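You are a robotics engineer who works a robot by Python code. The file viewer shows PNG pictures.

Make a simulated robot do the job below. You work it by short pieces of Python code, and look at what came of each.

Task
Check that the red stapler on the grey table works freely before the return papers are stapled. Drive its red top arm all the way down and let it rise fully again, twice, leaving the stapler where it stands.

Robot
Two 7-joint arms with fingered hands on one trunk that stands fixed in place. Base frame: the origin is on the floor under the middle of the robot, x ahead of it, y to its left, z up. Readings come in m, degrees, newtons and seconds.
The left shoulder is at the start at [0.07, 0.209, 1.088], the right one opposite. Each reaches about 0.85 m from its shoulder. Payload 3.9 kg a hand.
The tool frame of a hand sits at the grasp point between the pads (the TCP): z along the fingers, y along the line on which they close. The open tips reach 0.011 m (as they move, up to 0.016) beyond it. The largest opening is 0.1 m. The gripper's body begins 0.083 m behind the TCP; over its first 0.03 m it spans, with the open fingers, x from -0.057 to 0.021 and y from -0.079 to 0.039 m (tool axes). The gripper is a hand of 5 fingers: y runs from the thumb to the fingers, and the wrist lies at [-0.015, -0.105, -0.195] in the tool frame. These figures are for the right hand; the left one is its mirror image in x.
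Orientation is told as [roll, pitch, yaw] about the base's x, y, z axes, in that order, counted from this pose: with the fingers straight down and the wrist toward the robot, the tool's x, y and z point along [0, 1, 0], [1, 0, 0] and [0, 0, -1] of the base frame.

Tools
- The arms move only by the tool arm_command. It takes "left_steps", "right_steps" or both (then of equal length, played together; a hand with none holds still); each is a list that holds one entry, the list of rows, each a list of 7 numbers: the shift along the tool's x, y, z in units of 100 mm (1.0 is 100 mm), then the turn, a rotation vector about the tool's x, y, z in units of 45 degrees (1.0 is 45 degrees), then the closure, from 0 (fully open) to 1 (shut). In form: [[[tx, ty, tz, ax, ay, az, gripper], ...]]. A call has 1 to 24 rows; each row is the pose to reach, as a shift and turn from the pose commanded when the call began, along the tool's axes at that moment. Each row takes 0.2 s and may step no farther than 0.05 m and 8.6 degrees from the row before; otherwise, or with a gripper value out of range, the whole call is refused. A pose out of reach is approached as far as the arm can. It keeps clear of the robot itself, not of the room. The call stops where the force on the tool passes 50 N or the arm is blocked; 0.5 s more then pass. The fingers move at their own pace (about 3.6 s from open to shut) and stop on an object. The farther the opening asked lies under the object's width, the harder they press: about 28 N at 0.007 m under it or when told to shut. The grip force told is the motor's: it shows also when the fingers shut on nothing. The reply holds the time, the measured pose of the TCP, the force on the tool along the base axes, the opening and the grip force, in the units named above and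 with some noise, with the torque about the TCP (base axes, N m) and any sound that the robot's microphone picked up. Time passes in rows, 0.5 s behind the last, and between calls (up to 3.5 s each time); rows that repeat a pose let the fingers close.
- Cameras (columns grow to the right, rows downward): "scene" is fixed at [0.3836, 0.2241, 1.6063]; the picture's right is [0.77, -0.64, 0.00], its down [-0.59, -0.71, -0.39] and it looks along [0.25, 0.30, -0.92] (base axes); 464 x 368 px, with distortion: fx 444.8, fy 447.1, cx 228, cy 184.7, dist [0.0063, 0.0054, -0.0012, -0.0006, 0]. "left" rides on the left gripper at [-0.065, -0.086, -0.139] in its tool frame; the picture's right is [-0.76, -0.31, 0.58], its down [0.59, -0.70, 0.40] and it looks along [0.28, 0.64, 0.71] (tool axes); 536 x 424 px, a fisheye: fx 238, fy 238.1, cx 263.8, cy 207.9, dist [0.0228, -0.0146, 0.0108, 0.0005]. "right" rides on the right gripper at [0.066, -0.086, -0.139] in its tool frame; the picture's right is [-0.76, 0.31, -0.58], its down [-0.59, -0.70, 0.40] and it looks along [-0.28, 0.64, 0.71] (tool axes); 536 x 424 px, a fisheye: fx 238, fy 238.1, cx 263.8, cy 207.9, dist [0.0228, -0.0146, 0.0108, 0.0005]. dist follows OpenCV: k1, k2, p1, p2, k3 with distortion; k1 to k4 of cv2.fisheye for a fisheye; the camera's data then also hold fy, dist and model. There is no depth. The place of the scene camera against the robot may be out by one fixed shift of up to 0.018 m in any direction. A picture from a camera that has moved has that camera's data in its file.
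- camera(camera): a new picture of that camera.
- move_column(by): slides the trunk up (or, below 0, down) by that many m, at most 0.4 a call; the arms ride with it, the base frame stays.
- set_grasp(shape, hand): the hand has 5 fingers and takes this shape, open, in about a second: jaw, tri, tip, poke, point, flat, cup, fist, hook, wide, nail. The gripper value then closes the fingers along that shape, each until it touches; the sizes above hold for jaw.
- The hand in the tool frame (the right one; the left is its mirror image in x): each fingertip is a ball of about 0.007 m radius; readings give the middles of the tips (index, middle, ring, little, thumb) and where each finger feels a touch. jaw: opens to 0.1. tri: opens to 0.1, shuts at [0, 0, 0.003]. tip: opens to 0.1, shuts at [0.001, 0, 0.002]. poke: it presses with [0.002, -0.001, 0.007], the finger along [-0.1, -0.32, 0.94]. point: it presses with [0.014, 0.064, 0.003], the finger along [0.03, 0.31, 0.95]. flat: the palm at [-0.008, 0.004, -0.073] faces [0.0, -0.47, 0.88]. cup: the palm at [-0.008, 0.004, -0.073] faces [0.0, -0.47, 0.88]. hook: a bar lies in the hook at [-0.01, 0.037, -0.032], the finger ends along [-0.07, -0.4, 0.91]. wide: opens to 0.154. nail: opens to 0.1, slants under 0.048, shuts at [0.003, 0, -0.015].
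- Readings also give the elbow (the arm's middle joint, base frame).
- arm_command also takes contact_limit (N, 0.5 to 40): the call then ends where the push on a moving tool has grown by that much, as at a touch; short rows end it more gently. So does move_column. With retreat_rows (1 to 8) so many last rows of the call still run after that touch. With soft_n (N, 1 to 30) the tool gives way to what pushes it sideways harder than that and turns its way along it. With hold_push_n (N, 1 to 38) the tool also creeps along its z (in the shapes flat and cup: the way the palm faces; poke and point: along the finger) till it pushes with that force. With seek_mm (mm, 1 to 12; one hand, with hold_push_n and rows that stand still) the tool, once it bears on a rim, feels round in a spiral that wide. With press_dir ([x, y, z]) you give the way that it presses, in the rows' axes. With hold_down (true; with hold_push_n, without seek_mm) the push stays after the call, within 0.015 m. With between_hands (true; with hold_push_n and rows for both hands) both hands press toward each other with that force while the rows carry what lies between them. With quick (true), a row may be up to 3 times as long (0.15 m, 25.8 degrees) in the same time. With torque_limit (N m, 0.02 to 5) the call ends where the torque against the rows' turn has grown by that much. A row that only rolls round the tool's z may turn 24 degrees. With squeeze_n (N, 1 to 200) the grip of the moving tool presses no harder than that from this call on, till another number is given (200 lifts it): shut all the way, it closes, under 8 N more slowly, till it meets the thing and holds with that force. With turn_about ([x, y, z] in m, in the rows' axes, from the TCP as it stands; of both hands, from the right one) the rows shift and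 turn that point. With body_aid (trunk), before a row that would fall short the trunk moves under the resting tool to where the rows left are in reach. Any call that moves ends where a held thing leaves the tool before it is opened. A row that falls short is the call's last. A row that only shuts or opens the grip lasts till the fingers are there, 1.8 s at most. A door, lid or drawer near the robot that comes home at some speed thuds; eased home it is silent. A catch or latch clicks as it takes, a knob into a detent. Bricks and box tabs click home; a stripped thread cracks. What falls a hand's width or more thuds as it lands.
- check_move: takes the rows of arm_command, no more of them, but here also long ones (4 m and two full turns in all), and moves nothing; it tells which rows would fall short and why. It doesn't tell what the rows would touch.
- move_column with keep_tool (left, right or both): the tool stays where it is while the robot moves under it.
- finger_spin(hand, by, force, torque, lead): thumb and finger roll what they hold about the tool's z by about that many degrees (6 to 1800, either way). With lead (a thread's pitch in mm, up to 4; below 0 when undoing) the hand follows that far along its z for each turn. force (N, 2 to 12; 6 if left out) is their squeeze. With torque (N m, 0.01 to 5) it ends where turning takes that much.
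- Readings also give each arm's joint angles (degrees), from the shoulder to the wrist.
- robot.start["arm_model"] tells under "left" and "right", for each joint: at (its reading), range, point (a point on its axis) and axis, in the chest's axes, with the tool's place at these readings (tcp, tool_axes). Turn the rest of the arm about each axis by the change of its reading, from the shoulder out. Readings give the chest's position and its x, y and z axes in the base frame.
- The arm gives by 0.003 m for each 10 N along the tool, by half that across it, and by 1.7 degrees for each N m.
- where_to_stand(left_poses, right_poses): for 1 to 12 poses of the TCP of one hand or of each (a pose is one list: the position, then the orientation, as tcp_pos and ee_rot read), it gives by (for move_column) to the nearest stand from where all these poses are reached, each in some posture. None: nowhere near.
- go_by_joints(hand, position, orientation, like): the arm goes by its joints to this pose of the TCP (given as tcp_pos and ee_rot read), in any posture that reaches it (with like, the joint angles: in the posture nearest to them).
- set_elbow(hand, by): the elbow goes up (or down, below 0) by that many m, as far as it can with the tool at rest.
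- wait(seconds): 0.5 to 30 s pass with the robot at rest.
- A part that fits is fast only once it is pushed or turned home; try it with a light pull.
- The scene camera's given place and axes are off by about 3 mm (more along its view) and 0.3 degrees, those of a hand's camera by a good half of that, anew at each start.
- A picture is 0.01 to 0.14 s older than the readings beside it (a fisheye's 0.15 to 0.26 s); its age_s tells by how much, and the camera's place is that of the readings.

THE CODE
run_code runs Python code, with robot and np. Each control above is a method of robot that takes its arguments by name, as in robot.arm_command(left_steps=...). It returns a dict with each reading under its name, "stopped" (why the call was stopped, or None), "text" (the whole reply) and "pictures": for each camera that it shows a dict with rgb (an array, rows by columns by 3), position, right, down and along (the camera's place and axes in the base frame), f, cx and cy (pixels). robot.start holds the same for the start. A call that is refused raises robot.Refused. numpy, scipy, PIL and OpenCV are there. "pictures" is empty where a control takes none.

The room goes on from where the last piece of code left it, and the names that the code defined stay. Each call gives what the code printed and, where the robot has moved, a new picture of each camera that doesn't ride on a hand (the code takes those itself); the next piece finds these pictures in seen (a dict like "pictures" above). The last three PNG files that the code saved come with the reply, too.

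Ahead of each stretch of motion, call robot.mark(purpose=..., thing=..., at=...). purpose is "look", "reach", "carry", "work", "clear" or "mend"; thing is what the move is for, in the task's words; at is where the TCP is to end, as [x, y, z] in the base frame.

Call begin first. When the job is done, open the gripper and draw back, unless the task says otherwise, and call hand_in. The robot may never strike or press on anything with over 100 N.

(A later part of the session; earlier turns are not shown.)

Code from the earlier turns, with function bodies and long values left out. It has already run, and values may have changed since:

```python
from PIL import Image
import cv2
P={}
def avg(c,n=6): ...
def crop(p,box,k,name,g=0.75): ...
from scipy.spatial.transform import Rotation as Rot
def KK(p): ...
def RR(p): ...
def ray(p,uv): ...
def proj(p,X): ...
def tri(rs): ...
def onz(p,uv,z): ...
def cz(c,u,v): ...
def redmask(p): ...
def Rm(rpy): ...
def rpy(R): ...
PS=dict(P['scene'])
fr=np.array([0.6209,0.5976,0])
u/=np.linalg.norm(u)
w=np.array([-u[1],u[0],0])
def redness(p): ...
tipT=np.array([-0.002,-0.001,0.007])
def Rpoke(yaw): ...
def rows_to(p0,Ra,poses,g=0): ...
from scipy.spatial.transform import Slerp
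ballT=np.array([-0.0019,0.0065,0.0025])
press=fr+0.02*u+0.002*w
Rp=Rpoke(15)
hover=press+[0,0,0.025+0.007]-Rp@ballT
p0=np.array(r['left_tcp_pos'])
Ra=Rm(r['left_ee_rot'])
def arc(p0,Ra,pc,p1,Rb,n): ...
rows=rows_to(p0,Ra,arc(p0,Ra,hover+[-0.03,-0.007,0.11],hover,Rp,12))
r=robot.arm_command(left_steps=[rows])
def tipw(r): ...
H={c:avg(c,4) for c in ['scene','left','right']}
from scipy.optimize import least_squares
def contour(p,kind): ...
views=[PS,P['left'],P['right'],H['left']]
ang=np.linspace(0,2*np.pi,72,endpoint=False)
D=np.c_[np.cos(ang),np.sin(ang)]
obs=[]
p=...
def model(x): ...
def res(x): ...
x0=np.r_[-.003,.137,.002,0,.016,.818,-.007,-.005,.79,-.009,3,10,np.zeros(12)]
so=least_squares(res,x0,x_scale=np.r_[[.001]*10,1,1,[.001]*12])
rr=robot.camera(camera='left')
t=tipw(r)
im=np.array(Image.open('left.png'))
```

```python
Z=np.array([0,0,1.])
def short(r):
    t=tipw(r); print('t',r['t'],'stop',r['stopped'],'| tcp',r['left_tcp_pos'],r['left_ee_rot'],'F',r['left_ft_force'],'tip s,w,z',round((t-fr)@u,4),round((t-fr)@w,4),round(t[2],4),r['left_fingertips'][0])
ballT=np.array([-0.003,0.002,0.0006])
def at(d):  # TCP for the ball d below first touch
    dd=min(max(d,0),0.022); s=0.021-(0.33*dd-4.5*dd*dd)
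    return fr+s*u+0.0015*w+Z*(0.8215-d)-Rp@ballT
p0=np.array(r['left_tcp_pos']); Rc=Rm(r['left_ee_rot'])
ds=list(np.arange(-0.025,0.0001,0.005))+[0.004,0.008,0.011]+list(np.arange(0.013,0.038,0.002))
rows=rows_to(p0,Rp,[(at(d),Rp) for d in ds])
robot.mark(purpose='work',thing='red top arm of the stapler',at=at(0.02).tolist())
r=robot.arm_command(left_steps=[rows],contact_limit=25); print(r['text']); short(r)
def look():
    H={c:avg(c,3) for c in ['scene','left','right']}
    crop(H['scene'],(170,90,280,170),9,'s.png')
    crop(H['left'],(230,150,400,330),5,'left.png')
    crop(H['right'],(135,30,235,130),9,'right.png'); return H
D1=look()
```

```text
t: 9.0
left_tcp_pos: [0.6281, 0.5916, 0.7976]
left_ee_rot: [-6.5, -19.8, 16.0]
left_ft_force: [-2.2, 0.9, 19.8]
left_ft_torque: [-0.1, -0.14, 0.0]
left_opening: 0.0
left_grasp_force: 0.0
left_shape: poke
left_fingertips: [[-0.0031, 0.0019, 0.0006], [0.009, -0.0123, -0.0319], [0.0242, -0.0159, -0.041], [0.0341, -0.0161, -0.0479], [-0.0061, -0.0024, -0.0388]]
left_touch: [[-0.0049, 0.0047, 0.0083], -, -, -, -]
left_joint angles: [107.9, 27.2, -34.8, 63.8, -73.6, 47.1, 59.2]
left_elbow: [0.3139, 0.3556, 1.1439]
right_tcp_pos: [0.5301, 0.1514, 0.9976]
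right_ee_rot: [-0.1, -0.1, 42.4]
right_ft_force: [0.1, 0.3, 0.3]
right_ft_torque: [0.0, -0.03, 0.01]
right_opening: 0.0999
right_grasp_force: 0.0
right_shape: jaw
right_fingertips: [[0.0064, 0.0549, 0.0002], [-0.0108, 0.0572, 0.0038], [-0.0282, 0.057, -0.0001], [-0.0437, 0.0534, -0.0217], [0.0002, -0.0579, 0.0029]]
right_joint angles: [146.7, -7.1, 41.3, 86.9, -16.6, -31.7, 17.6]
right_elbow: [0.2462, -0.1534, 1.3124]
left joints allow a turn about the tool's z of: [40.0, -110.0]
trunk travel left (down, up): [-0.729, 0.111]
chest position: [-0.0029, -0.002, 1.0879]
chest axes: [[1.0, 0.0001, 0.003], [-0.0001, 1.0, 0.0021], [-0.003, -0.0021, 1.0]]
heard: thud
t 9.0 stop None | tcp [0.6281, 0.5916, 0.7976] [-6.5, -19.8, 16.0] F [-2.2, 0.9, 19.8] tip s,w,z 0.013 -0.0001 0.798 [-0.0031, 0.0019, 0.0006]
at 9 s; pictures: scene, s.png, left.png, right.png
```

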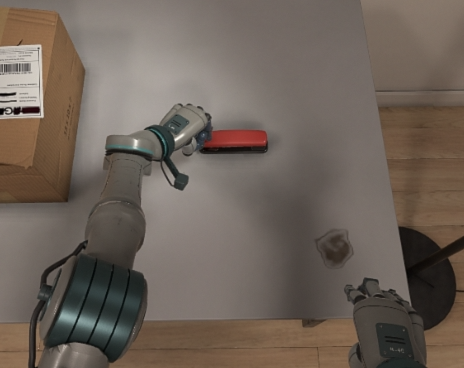

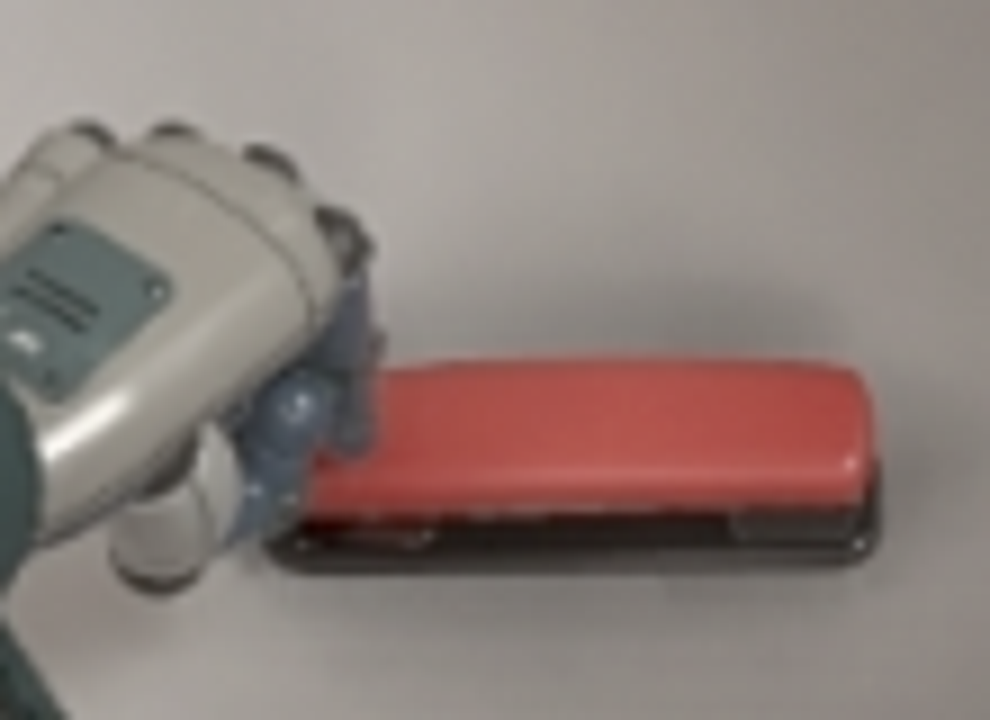

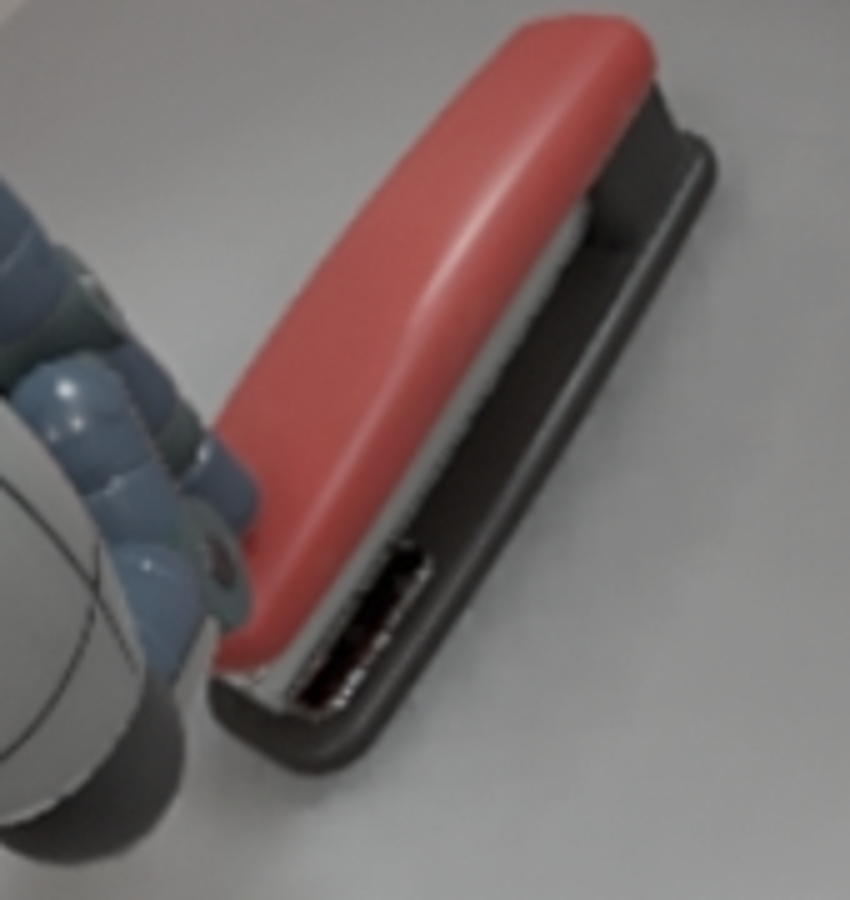

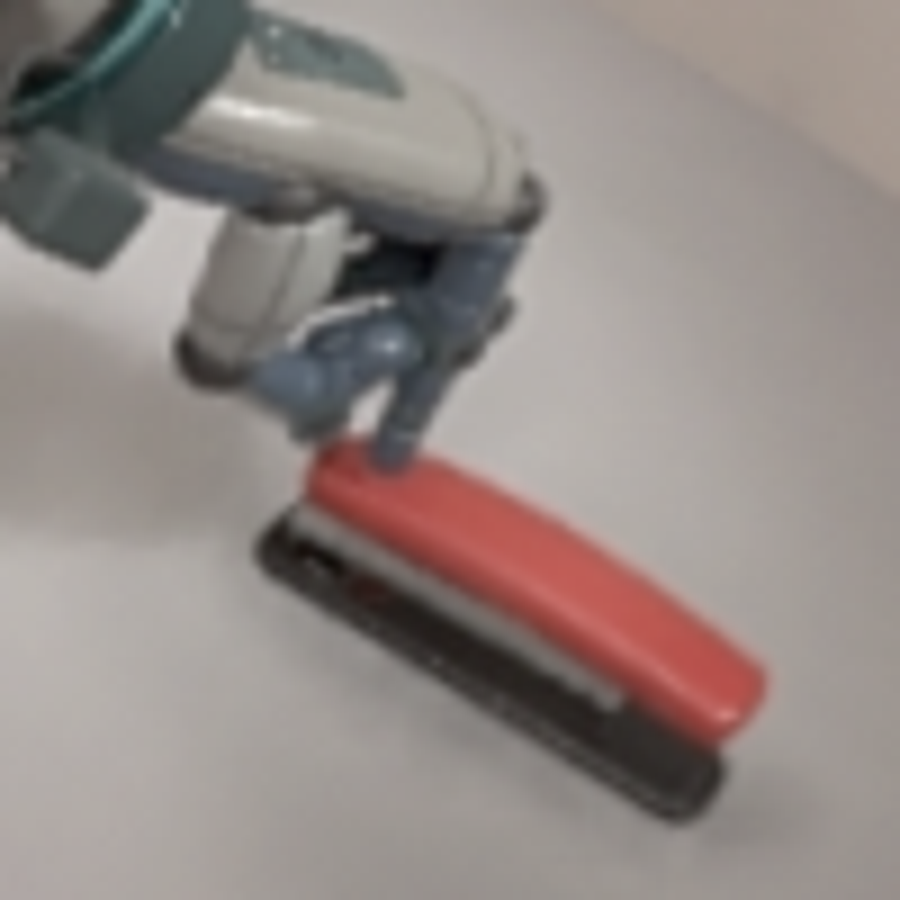

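```python
p0=np.array(r['left_tcp_pos'])
rows=rows_to(p0,Rp,[(p0-Z*d,Rp) for d in (0.002,0.004,0.006,0.008)])
robot.mark(purpose='work',thing='red top arm of the stapler',at=(p0-Z*0.002).tolist())
r=robot.arm_command(left_steps=[rows],contact_limit=16); print(r['text']); short(r)
D1b=look()
```

```text
t: 10.0
left_tcp_pos: [0.6279, 0.5913, 0.7974]
left_ee_rot: [-6.7, -20.5, 16.3]
left_ft_force: [-6.1, 5.7, 31.5]
left_ft_torque: [-0.08, -0.27, 0.0]
left_opening: 0.0
left_grasp_force: 0.0
left_shape: poke
left_fingertips: [[-0.0031, 0.0019, 0.0006], [0.009, -0.0123, -0.0319], [0.0242, -0.0159, -0.041], [0.0341, -0.0161, -0.0479], [-0.0061, -0.0024, -0.0388]]
left_touch: [[-0.005, 0.0065, 0.0079], -, -, -, -]
left_joint angles: [107.4, 27.5, -34.4, 63.5, -72.6, 47.2, 58.3]
left_elbow: [0.3136, 0.3577, 1.1371]
right_tcp_pos: [0.5296, 0.1504, 0.9978]
right_ee_rot: [-0.1, -0.2, 42.4]
right_ft_force: [-0.6, 0.6, 0.2]
right_ft_torque: [0.04, -0.03, -0.03]
right_opening: 0.0999
right_grasp_force: 0.0
right_shape: jaw
right_fingertips: [[0.0064, 0.0549, 0.0002], [-0.0108, 0.0572, 0.0038], [-0.0282, 0.057, -0.0001], [-0.0437, 0.0534, -0.0217], [0.0002, -0.0579, 0.0029]]
right_joint angles: [146.7, -7.1, 41.3, 86.9, -16.7, -31.7, 17.6]
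right_elbow: [0.2462, -0.1534, 1.3124]
left joints allow a turn about the tool's z of: [40.0, -110.0]
trunk travel left (down, up): [-0.729, 0.111]
chest position: [-0.0063, -0.0039, 1.088]
chest axes: [[1.0, 0.0003, 0.0049], [-0.0003, 1.0, 0.003], [-0.0049, -0.0031, 1.0]]
t 10.0 stop None | tcp [0.6279, 0.5913, 0.7974] [-6.7, -20.5, 16.3] F [-6.1, 5.7, 31.5] tip s,w,z 0.0131 -0.0005 0.7978 [-0.0031, 0.0019, 0.0006]
at 10 s; pictures: scene, s.png, left.png, right.png
```

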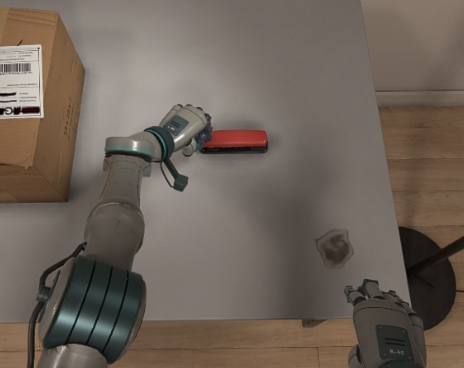

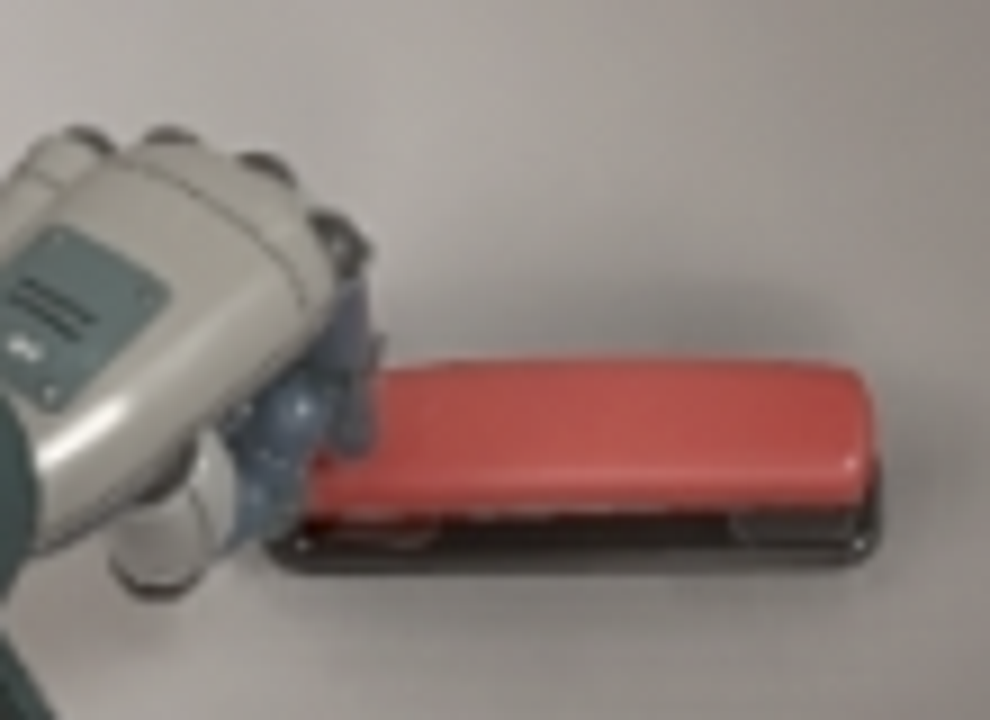

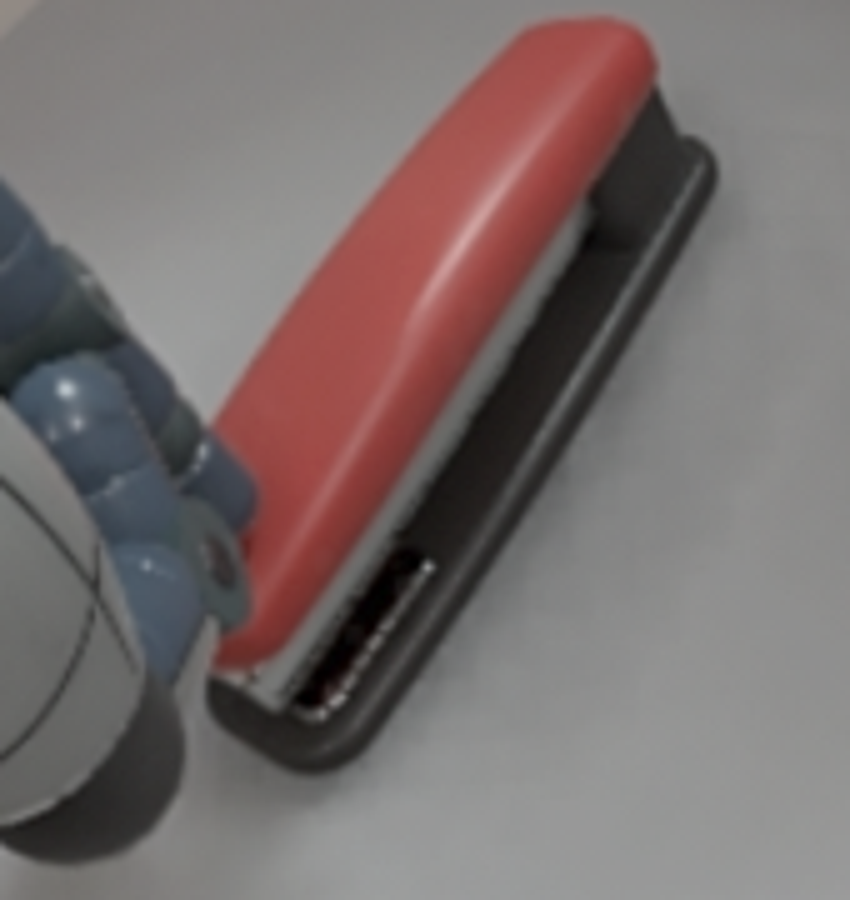

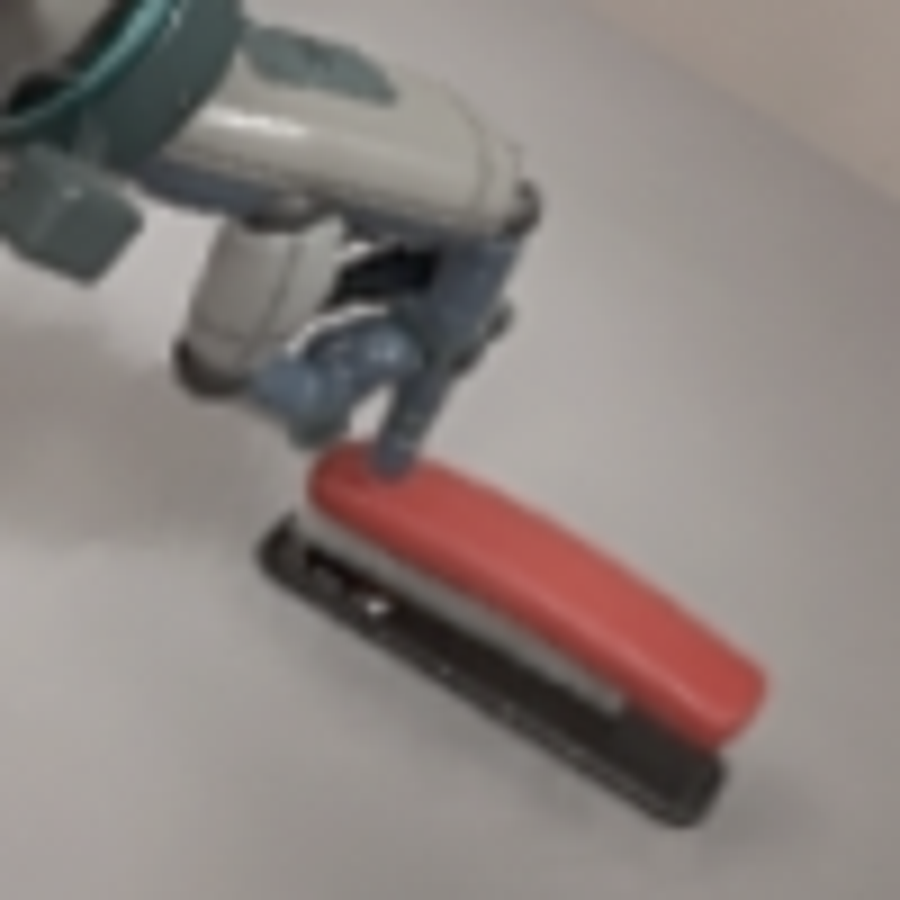

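```python
rows=rows_to(at(0.045),Rp,[(at(d),Rp) for d in (0.038,0.028,0.019,0.011,0.004,-0.003,-0.008,-0.011)])
robot.mark(purpose='work',thing='red top arm of the stapler',at=at(-0.011).tolist())
r=robot.arm_command(left_steps=[rows]); print(r['text']); short(r)
U1=look()
def prof(p):
    a=redness(p); out=[]
    for x in (222,230,240,250,260):
        c=np.clip((a[120:155,x-1:x+2].mean(1)-15)/50,0,1); out.append(round(float((c*np.arange(120,155)).sum()/c.sum()),2))
    return out
for n,q in [('start',P),('hover',H),('down',D1),('down+',D1b),('up',U1)]: print(n,prof(q['scene']))
```

```text
t: 11.9
left_tcp_pos: [0.6336, 0.5866, 0.8328]
left_ee_rot: [-6.1, -18.7, 15.9]
left_ft_force: [-0.1, 0.5, -0.1]
left_ft_torque: [0.01, 0.0, 0.0]
left_opening: 0.0
left_grasp_force: 0.0
left_shape: poke
left_fingertips: [[-0.0031, 0.0019, 0.0006], [0.009, -0.0123, -0.0319], [0.0242, -0.0159, -0.041], [0.0341, -0.0161, -0.0479], [-0.0061, -0.0024, -0.0388]]
left_joint angles: [113.9, 24.2, -38.3, 67.7, -77.9, 46.5, 63.9]
left_elbow: [0.3121, 0.3435, 1.1693]
right_tcp_pos: [0.5333, 0.1536, 0.9972]
right_ee_rot: [0.0, 0.1, 42.4]
right_ft_force: [-0.4, 0.2, 0.9]
right_ft_torque: [0.01, -0.03, -0.01]
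right_opening: 0.0999
right_grasp_force: 0.1
right_shape: jaw
right_fingertips: [[0.0064, 0.0549, 0.0002], [-0.0108, 0.0572, 0.0038], [-0.0282, 0.057, -0.0001], [-0.0437, 0.0534, -0.0217], [0.0002, -0.0579, 0.0029]]
right_joint angles: [146.7, -7.1, 41.3, 86.9, -16.6, -31.9, 17.6]
right_elbow: [0.2463, -0.1548, 1.3126]
left joints allow a turn about the tool's z of: [40.0, -110.0]
trunk travel left (down, up): [-0.729, 0.111]
chest position: [-0.0006, -0.0006, 1.0868]
chest axes: [[1.0, 0.0, 0.0001], [0.0, 1.0, -0.0001], [-0.0001, 0.0001, 1.0]]
t 11.9 stop None | tcp [0.6336, 0.5866, 0.8328] [-6.1, -18.7, 15.9] F [-0.1, 0.5, -0.1] tip s,w,z 0.0205 -0.0004 0.8332 [-0.0031, 0.0019, 0.0006]
start [134.89, 135.07, 135.69, 136.52, 137.52]
hover [134.88, 135.06, 135.72, 136.54, 137.48]
down [137.93, 137.63, 137.48, 137.52, 137.68]
down+ [137.97, 137.63, 137.46, 137.52, 137.7]
up [134.9, 135.05, 135.73, 136.54, 137.51]
at 12 s; pictures: scene, s.png, left.png, right.png
```

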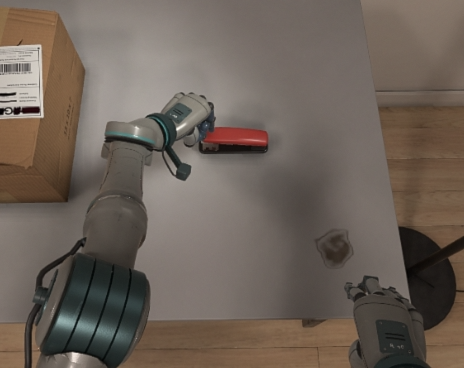

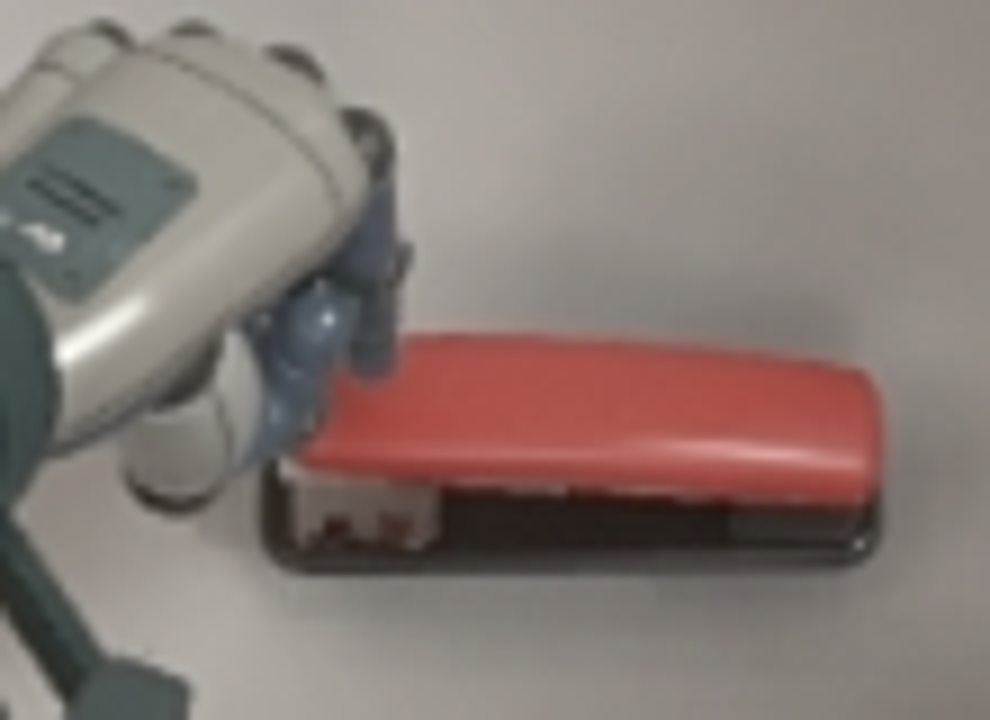

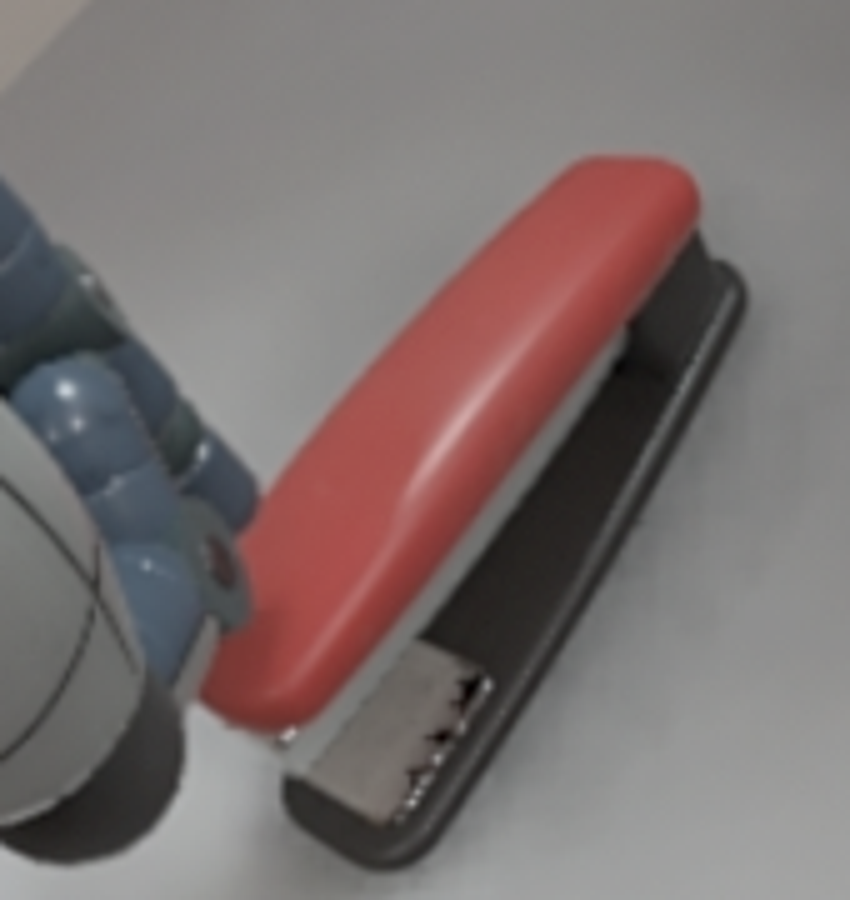

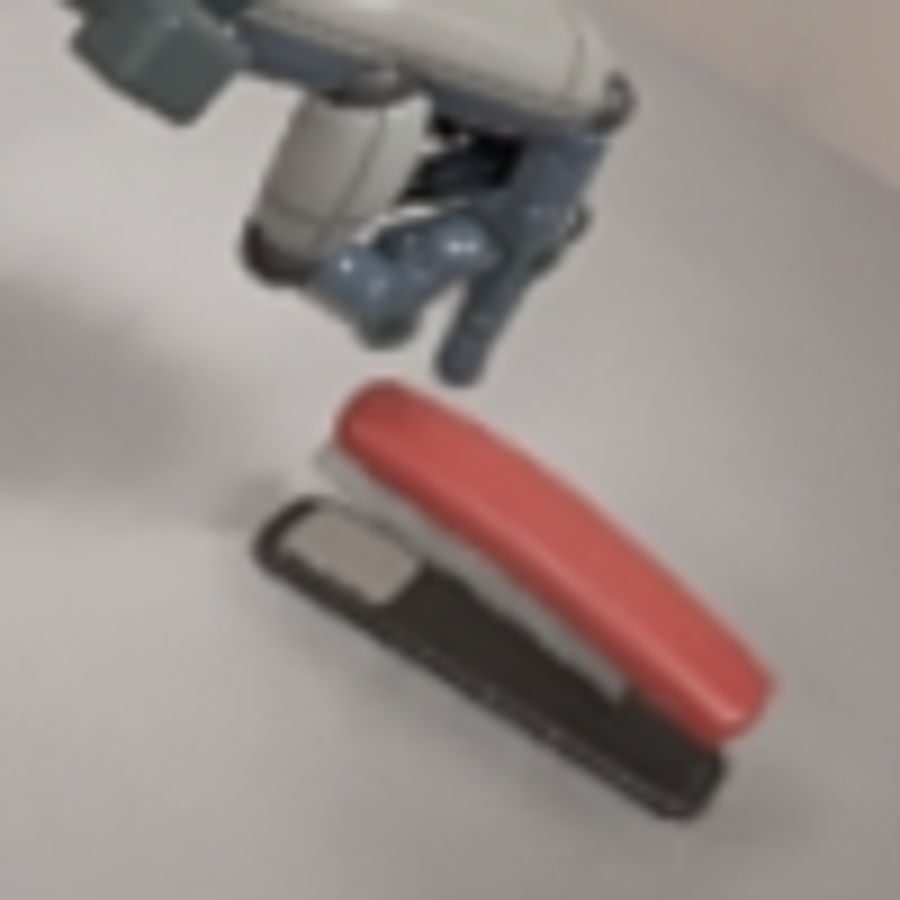

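```python
ds=[-0.007,-0.002,0.003,0.008,0.013,0.018,0.022,0.026,0.030,0.033,0.036,0.039,0.041,0.043]
rows=rows_to(at(-0.011),Rp,[(at(d)+0.001*w,Rp) for d in ds])
robot.mark(purpose='work',thing='red top arm of the stapler',at=at(0.0237).tolist())
r=robot.arm_command(left_steps=[rows],contact_limit=35); print(r['text']); short(r)
D2=look(); print(prof(D2['scene']),prof(D1b['scene']))
```

```text
t: 15.1
left_tcp_pos: [0.6288, 0.5909, 0.7969]
left_ee_rot: [-6.7, -20.3, 16.2]
left_ft_force: [-4.8, 4.2, 29.0]
left_ft_torque: [-0.08, -0.25, 0.01]
left_opening: 0.0
left_grasp_force: 0.2
left_shape: poke
left_fingertips: [[-0.0034, 0.002, 0.0002], [0.009, -0.0123, -0.0319], [0.0242, -0.0159, -0.041], [0.0341, -0.0161, -0.0479], [-0.0061, -0.0024, -0.0388]]
left_touch: [[-0.0048, 0.0059, 0.0077], -, -, -, -]
left_joint angles: [107.2, 27.3, -34.6, 63.1, -72.9, 47.2, 59.0]
left_elbow: [0.314, 0.3563, 1.1375]
right_tcp_pos: [0.529, 0.1503, 0.999]
right_ee_rot: [0.0, -0.3, 42.3]
right_ft_force: [-0.1, -0.3, -1.0]
right_ft_torque: [0.0, 0.02, 0.02]
right_opening: 0.0999
right_grasp_force: 0.0
right_shape: jaw
right_fingertips: [[0.0064, 0.0549, 0.0002], [-0.0108, 0.0572, 0.0038], [-0.0282, 0.057, -0.0001], [-0.0437, 0.0534, -0.0217], [0.0002, -0.0579, 0.0029]]
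right_joint angles: [146.7, -7.1, 41.3, 86.9, -16.6, -31.7, 17.5]
right_elbow: [0.2438, -0.1526, 1.3126]
left joints allow a turn about the tool's z of: [40.0, -110.0]
trunk travel left (down, up): [-0.729, 0.111]
chest position: [-0.004, -0.0028, 1.0872]
chest axes: [[1.0, 0.0003, 0.0045], [-0.0003, 1.0, 0.0028], [-0.0045, -0.0028, 1.0]]
heard: thud
t 15.1 stop None | tcp [0.6288, 0.5909, 0.7969] [-6.7, -20.3, 16.2] F [-4.8, 4.2, 29.0] tip s,w,z 0.0142 -0.0004 0.7978 [-0.0034, 0.002, 0.0002]
[137.96, 137.63, 137.48, 137.51, 137.69] [137.97, 137.63, 137.46, 137.52, 137.7]
at 15 s; pictures: scene, s.png, left.png, right.png
```

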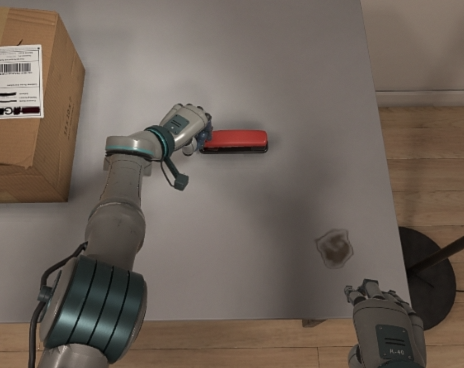

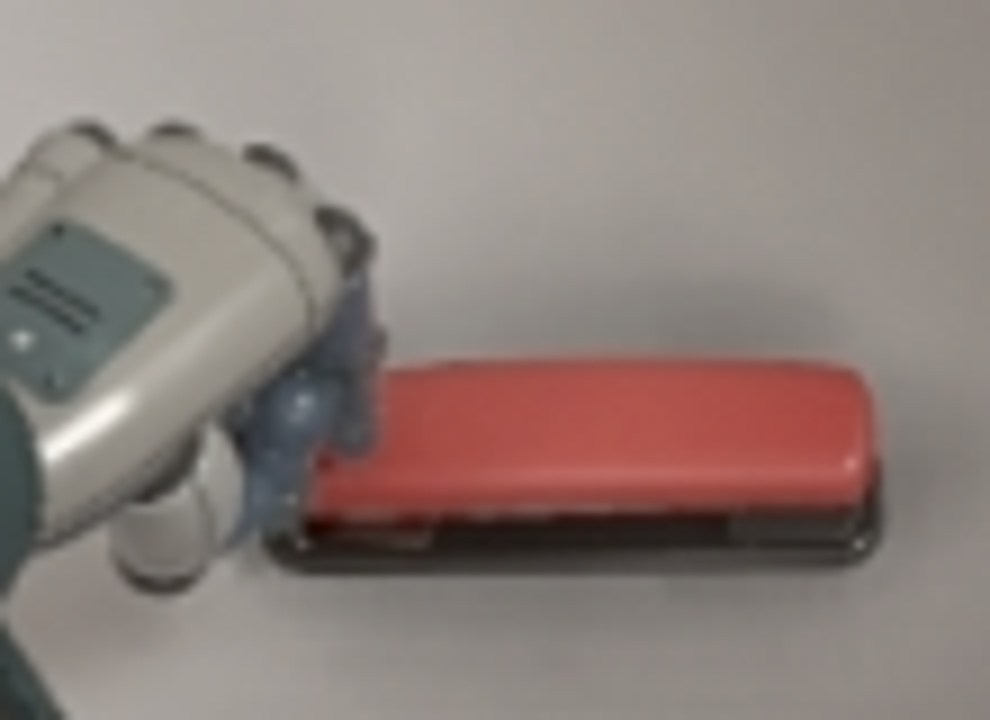

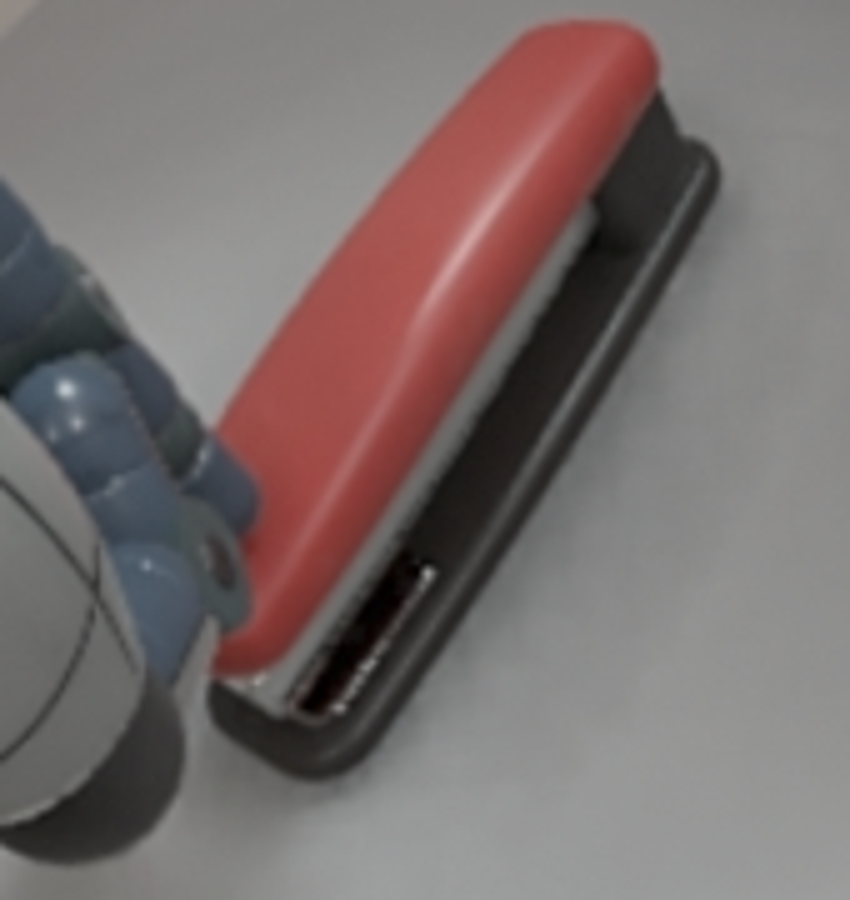

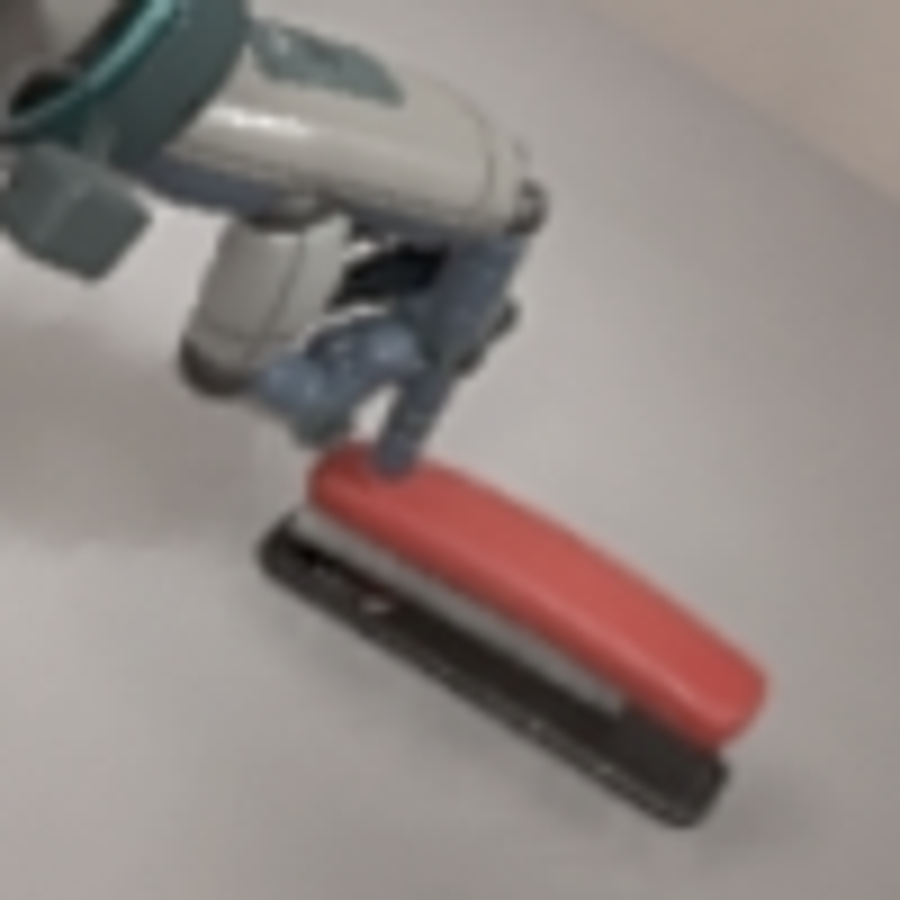

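```python
poses=[(at(d),Rp) for d in (0.036,0.027,0.019,0.011,0.003,-0.007)]
b=at(-0.007); back=np.array([-0.92,-0.39,0])
poses+=[(b+Z*z+back*k,Rp) for z,k in [(0.018,0.002),(0.045,0.012),(0.075,0.030),(0.102,0.052),(0.120,0.070),(0.127,0.078)]]
rows=rows_to(at(0.043),Rp,poses)
ck=robot.check_move(left_steps=[rows])['text']; print(ck)
assert 'every row is in reach' in ck
robot.mark(purpose='clear',thing='red top arm of the stapler',at=poses[-1][0].tolist())
r=robot.arm_command(left_steps=[rows]); short(r); print([l for l in r['text'].splitlines() if 'heard' in l])
r=robot.set_grasp(shape='jaw',hand='left'); print(r['text'])
U2=look(); print(prof(U2['scene']),prof(P['scene']))
```

```text
every row is in reach
left fingertips at the last pose, as now bent (base frame): [[0.564, 0.554, 0.955], [0.538, 0.563, 0.98], [0.528, 0.577, 0.986], [0.523, 0.586, 0.991], [0.548, 0.551, 0.991]]
t 18.0 stop None | tcp [0.5616, 0.5577, 0.9568] [-6.1, -18.8, 15.9] F [0.5, -0.3, 0.2] tip s,w,z -0.0166 -0.0688 0.9578 [-0.0024, 0.0018, -0.0002]
[]
t: 18.9
left_tcp_pos: [0.5617, 0.5577, 0.9565]
left_ee_rot: [-6.1, -18.7, 15.9]
left_ft_force: [-0.1, 0.5, -1.0]
left_ft_torque: [0.0, -0.01, 0.01]
left_opening: 0.0947
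left_grasp_force: 0.1
left_shape: jaw
left_fingertips: [[-0.0062, 0.0522, 0.0009], [0.0111, 0.0489, 0.0045], [0.028, 0.0514, 0.002], [0.0441, 0.0448, -0.016], [-0.0003, -0.0557, 0.0026]]
left_joint angles: [139.4, 13.0, -49.8, 93.8, -88.4, 52.0, 63.2]
left_elbow: [0.2601, 0.2971, 1.2856]
right_tcp_pos: [0.533, 0.1523, 0.9958]
right_ee_rot: [0.0, 0.1, 42.3]
right_ft_force: [-0.6, 0.6, -0.3]
right_ft_torque: [0.0, -0.04, 0.01]
right_opening: 0.0999
right_grasp_force: 0.2
right_shape: jaw
right_fingertips: [[0.0064, 0.0549, 0.0002], [-0.0108, 0.0572, 0.0038], [-0.0282, 0.057, -0.0001], [-0.0437, 0.0534, -0.0217], [0.0002, -0.0579, 0.0029]]
right_joint angles: [146.7, -7.1, 41.3, 86.9, -16.6, -31.8, 17.6]
right_elbow: [0.2388, -0.157, 1.3121]
trunk travel left (down, up): [-0.729, 0.111]
chest position: [0.0015, -0.0003, 1.0878]
chest axes: [[1.0, 0.0, 0.0], [0.0, 1.0, 0.0], [0.0, 0.0, 1.0]]
[134.87, 135.03, 135.69, 136.54, 137.5] [134.89, 135.07, 135.69, 136.52, 137.52]
at 19 s; pictures: scene, s.png, left.png, right.png
```

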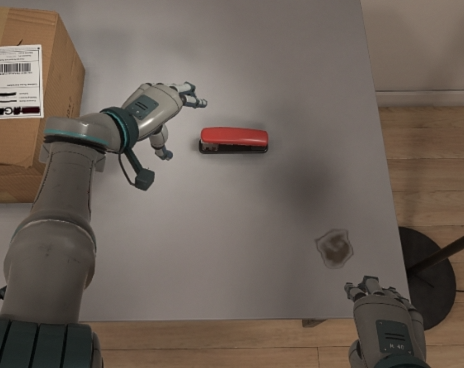

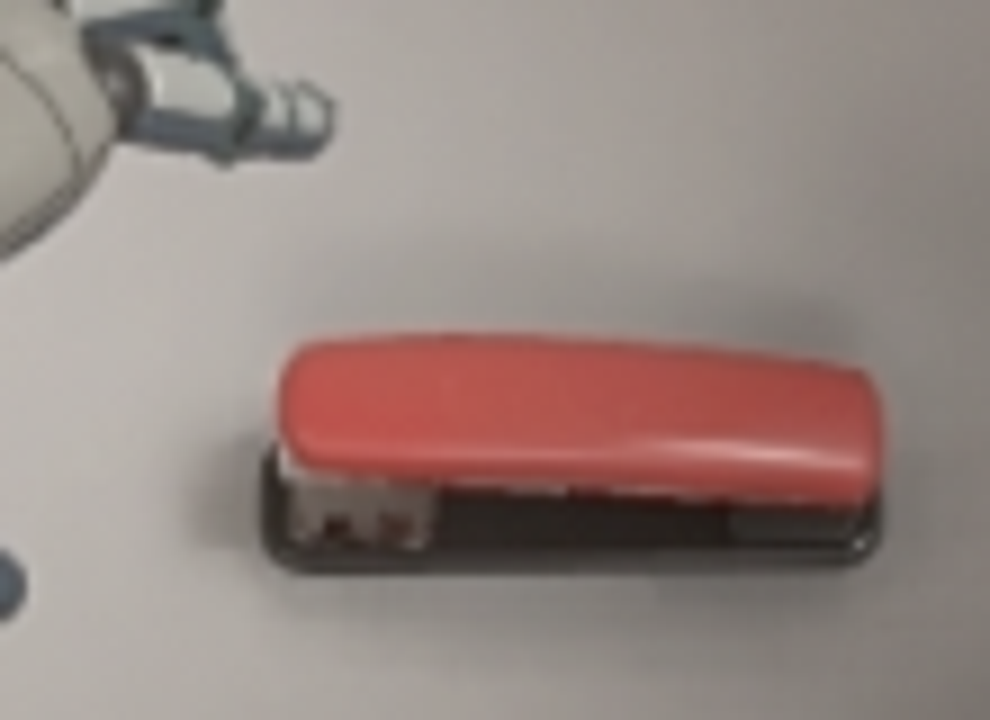

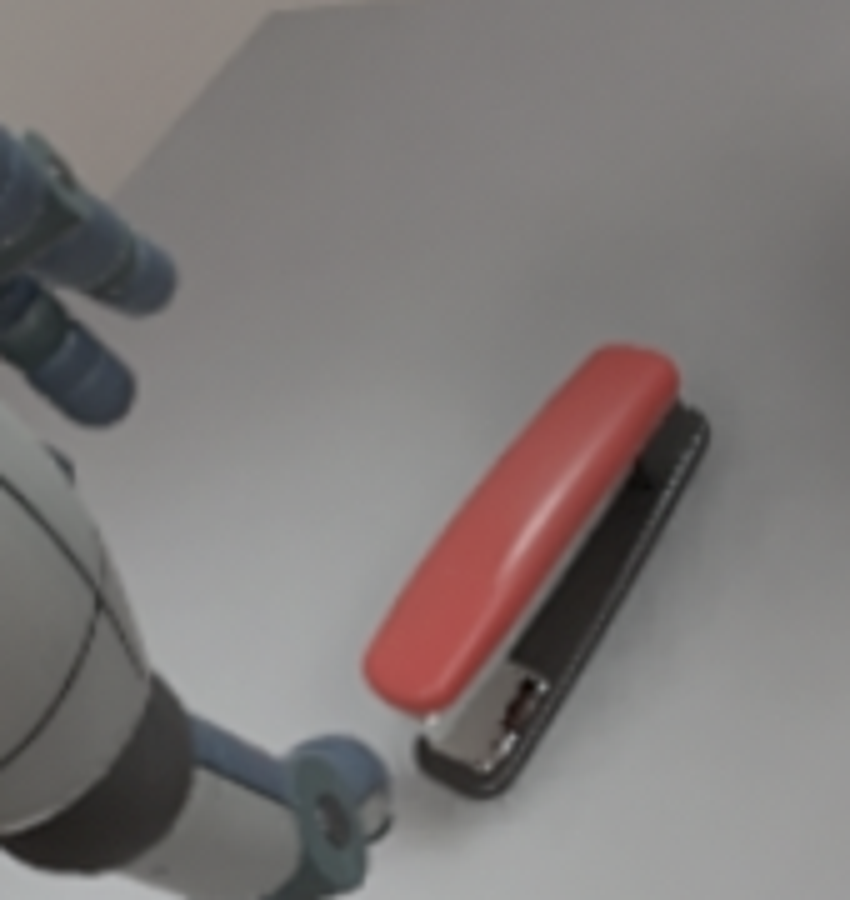

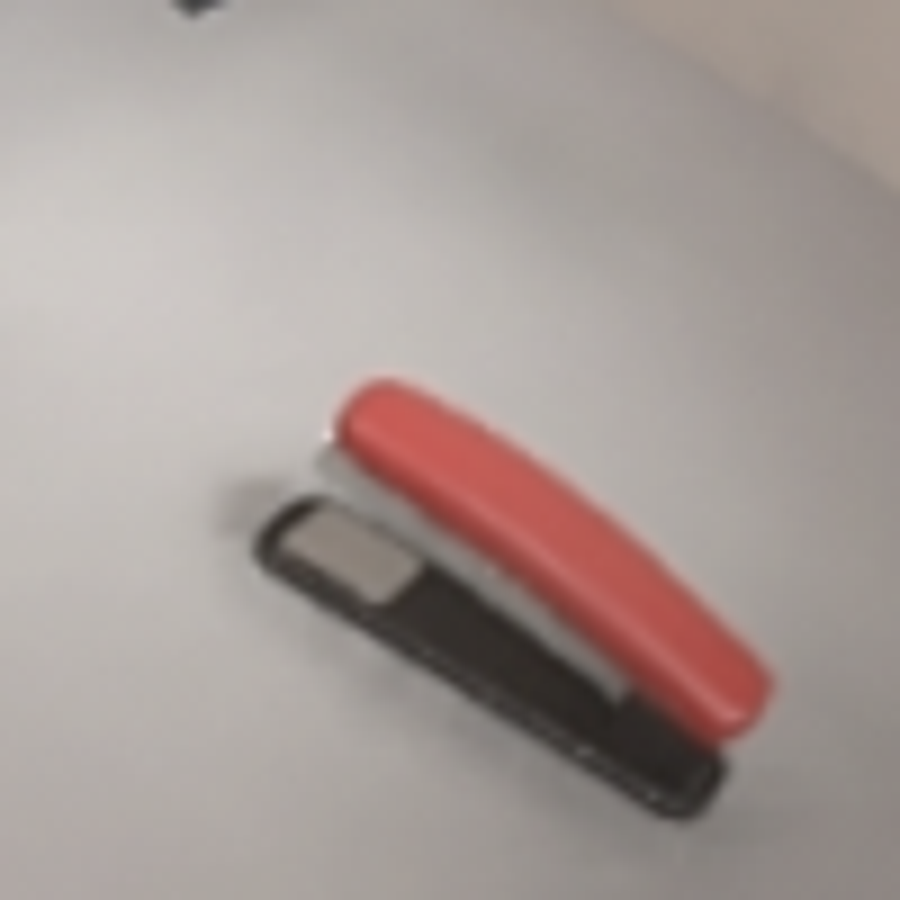

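Request:
hand_in()

```text
Handed in.
```

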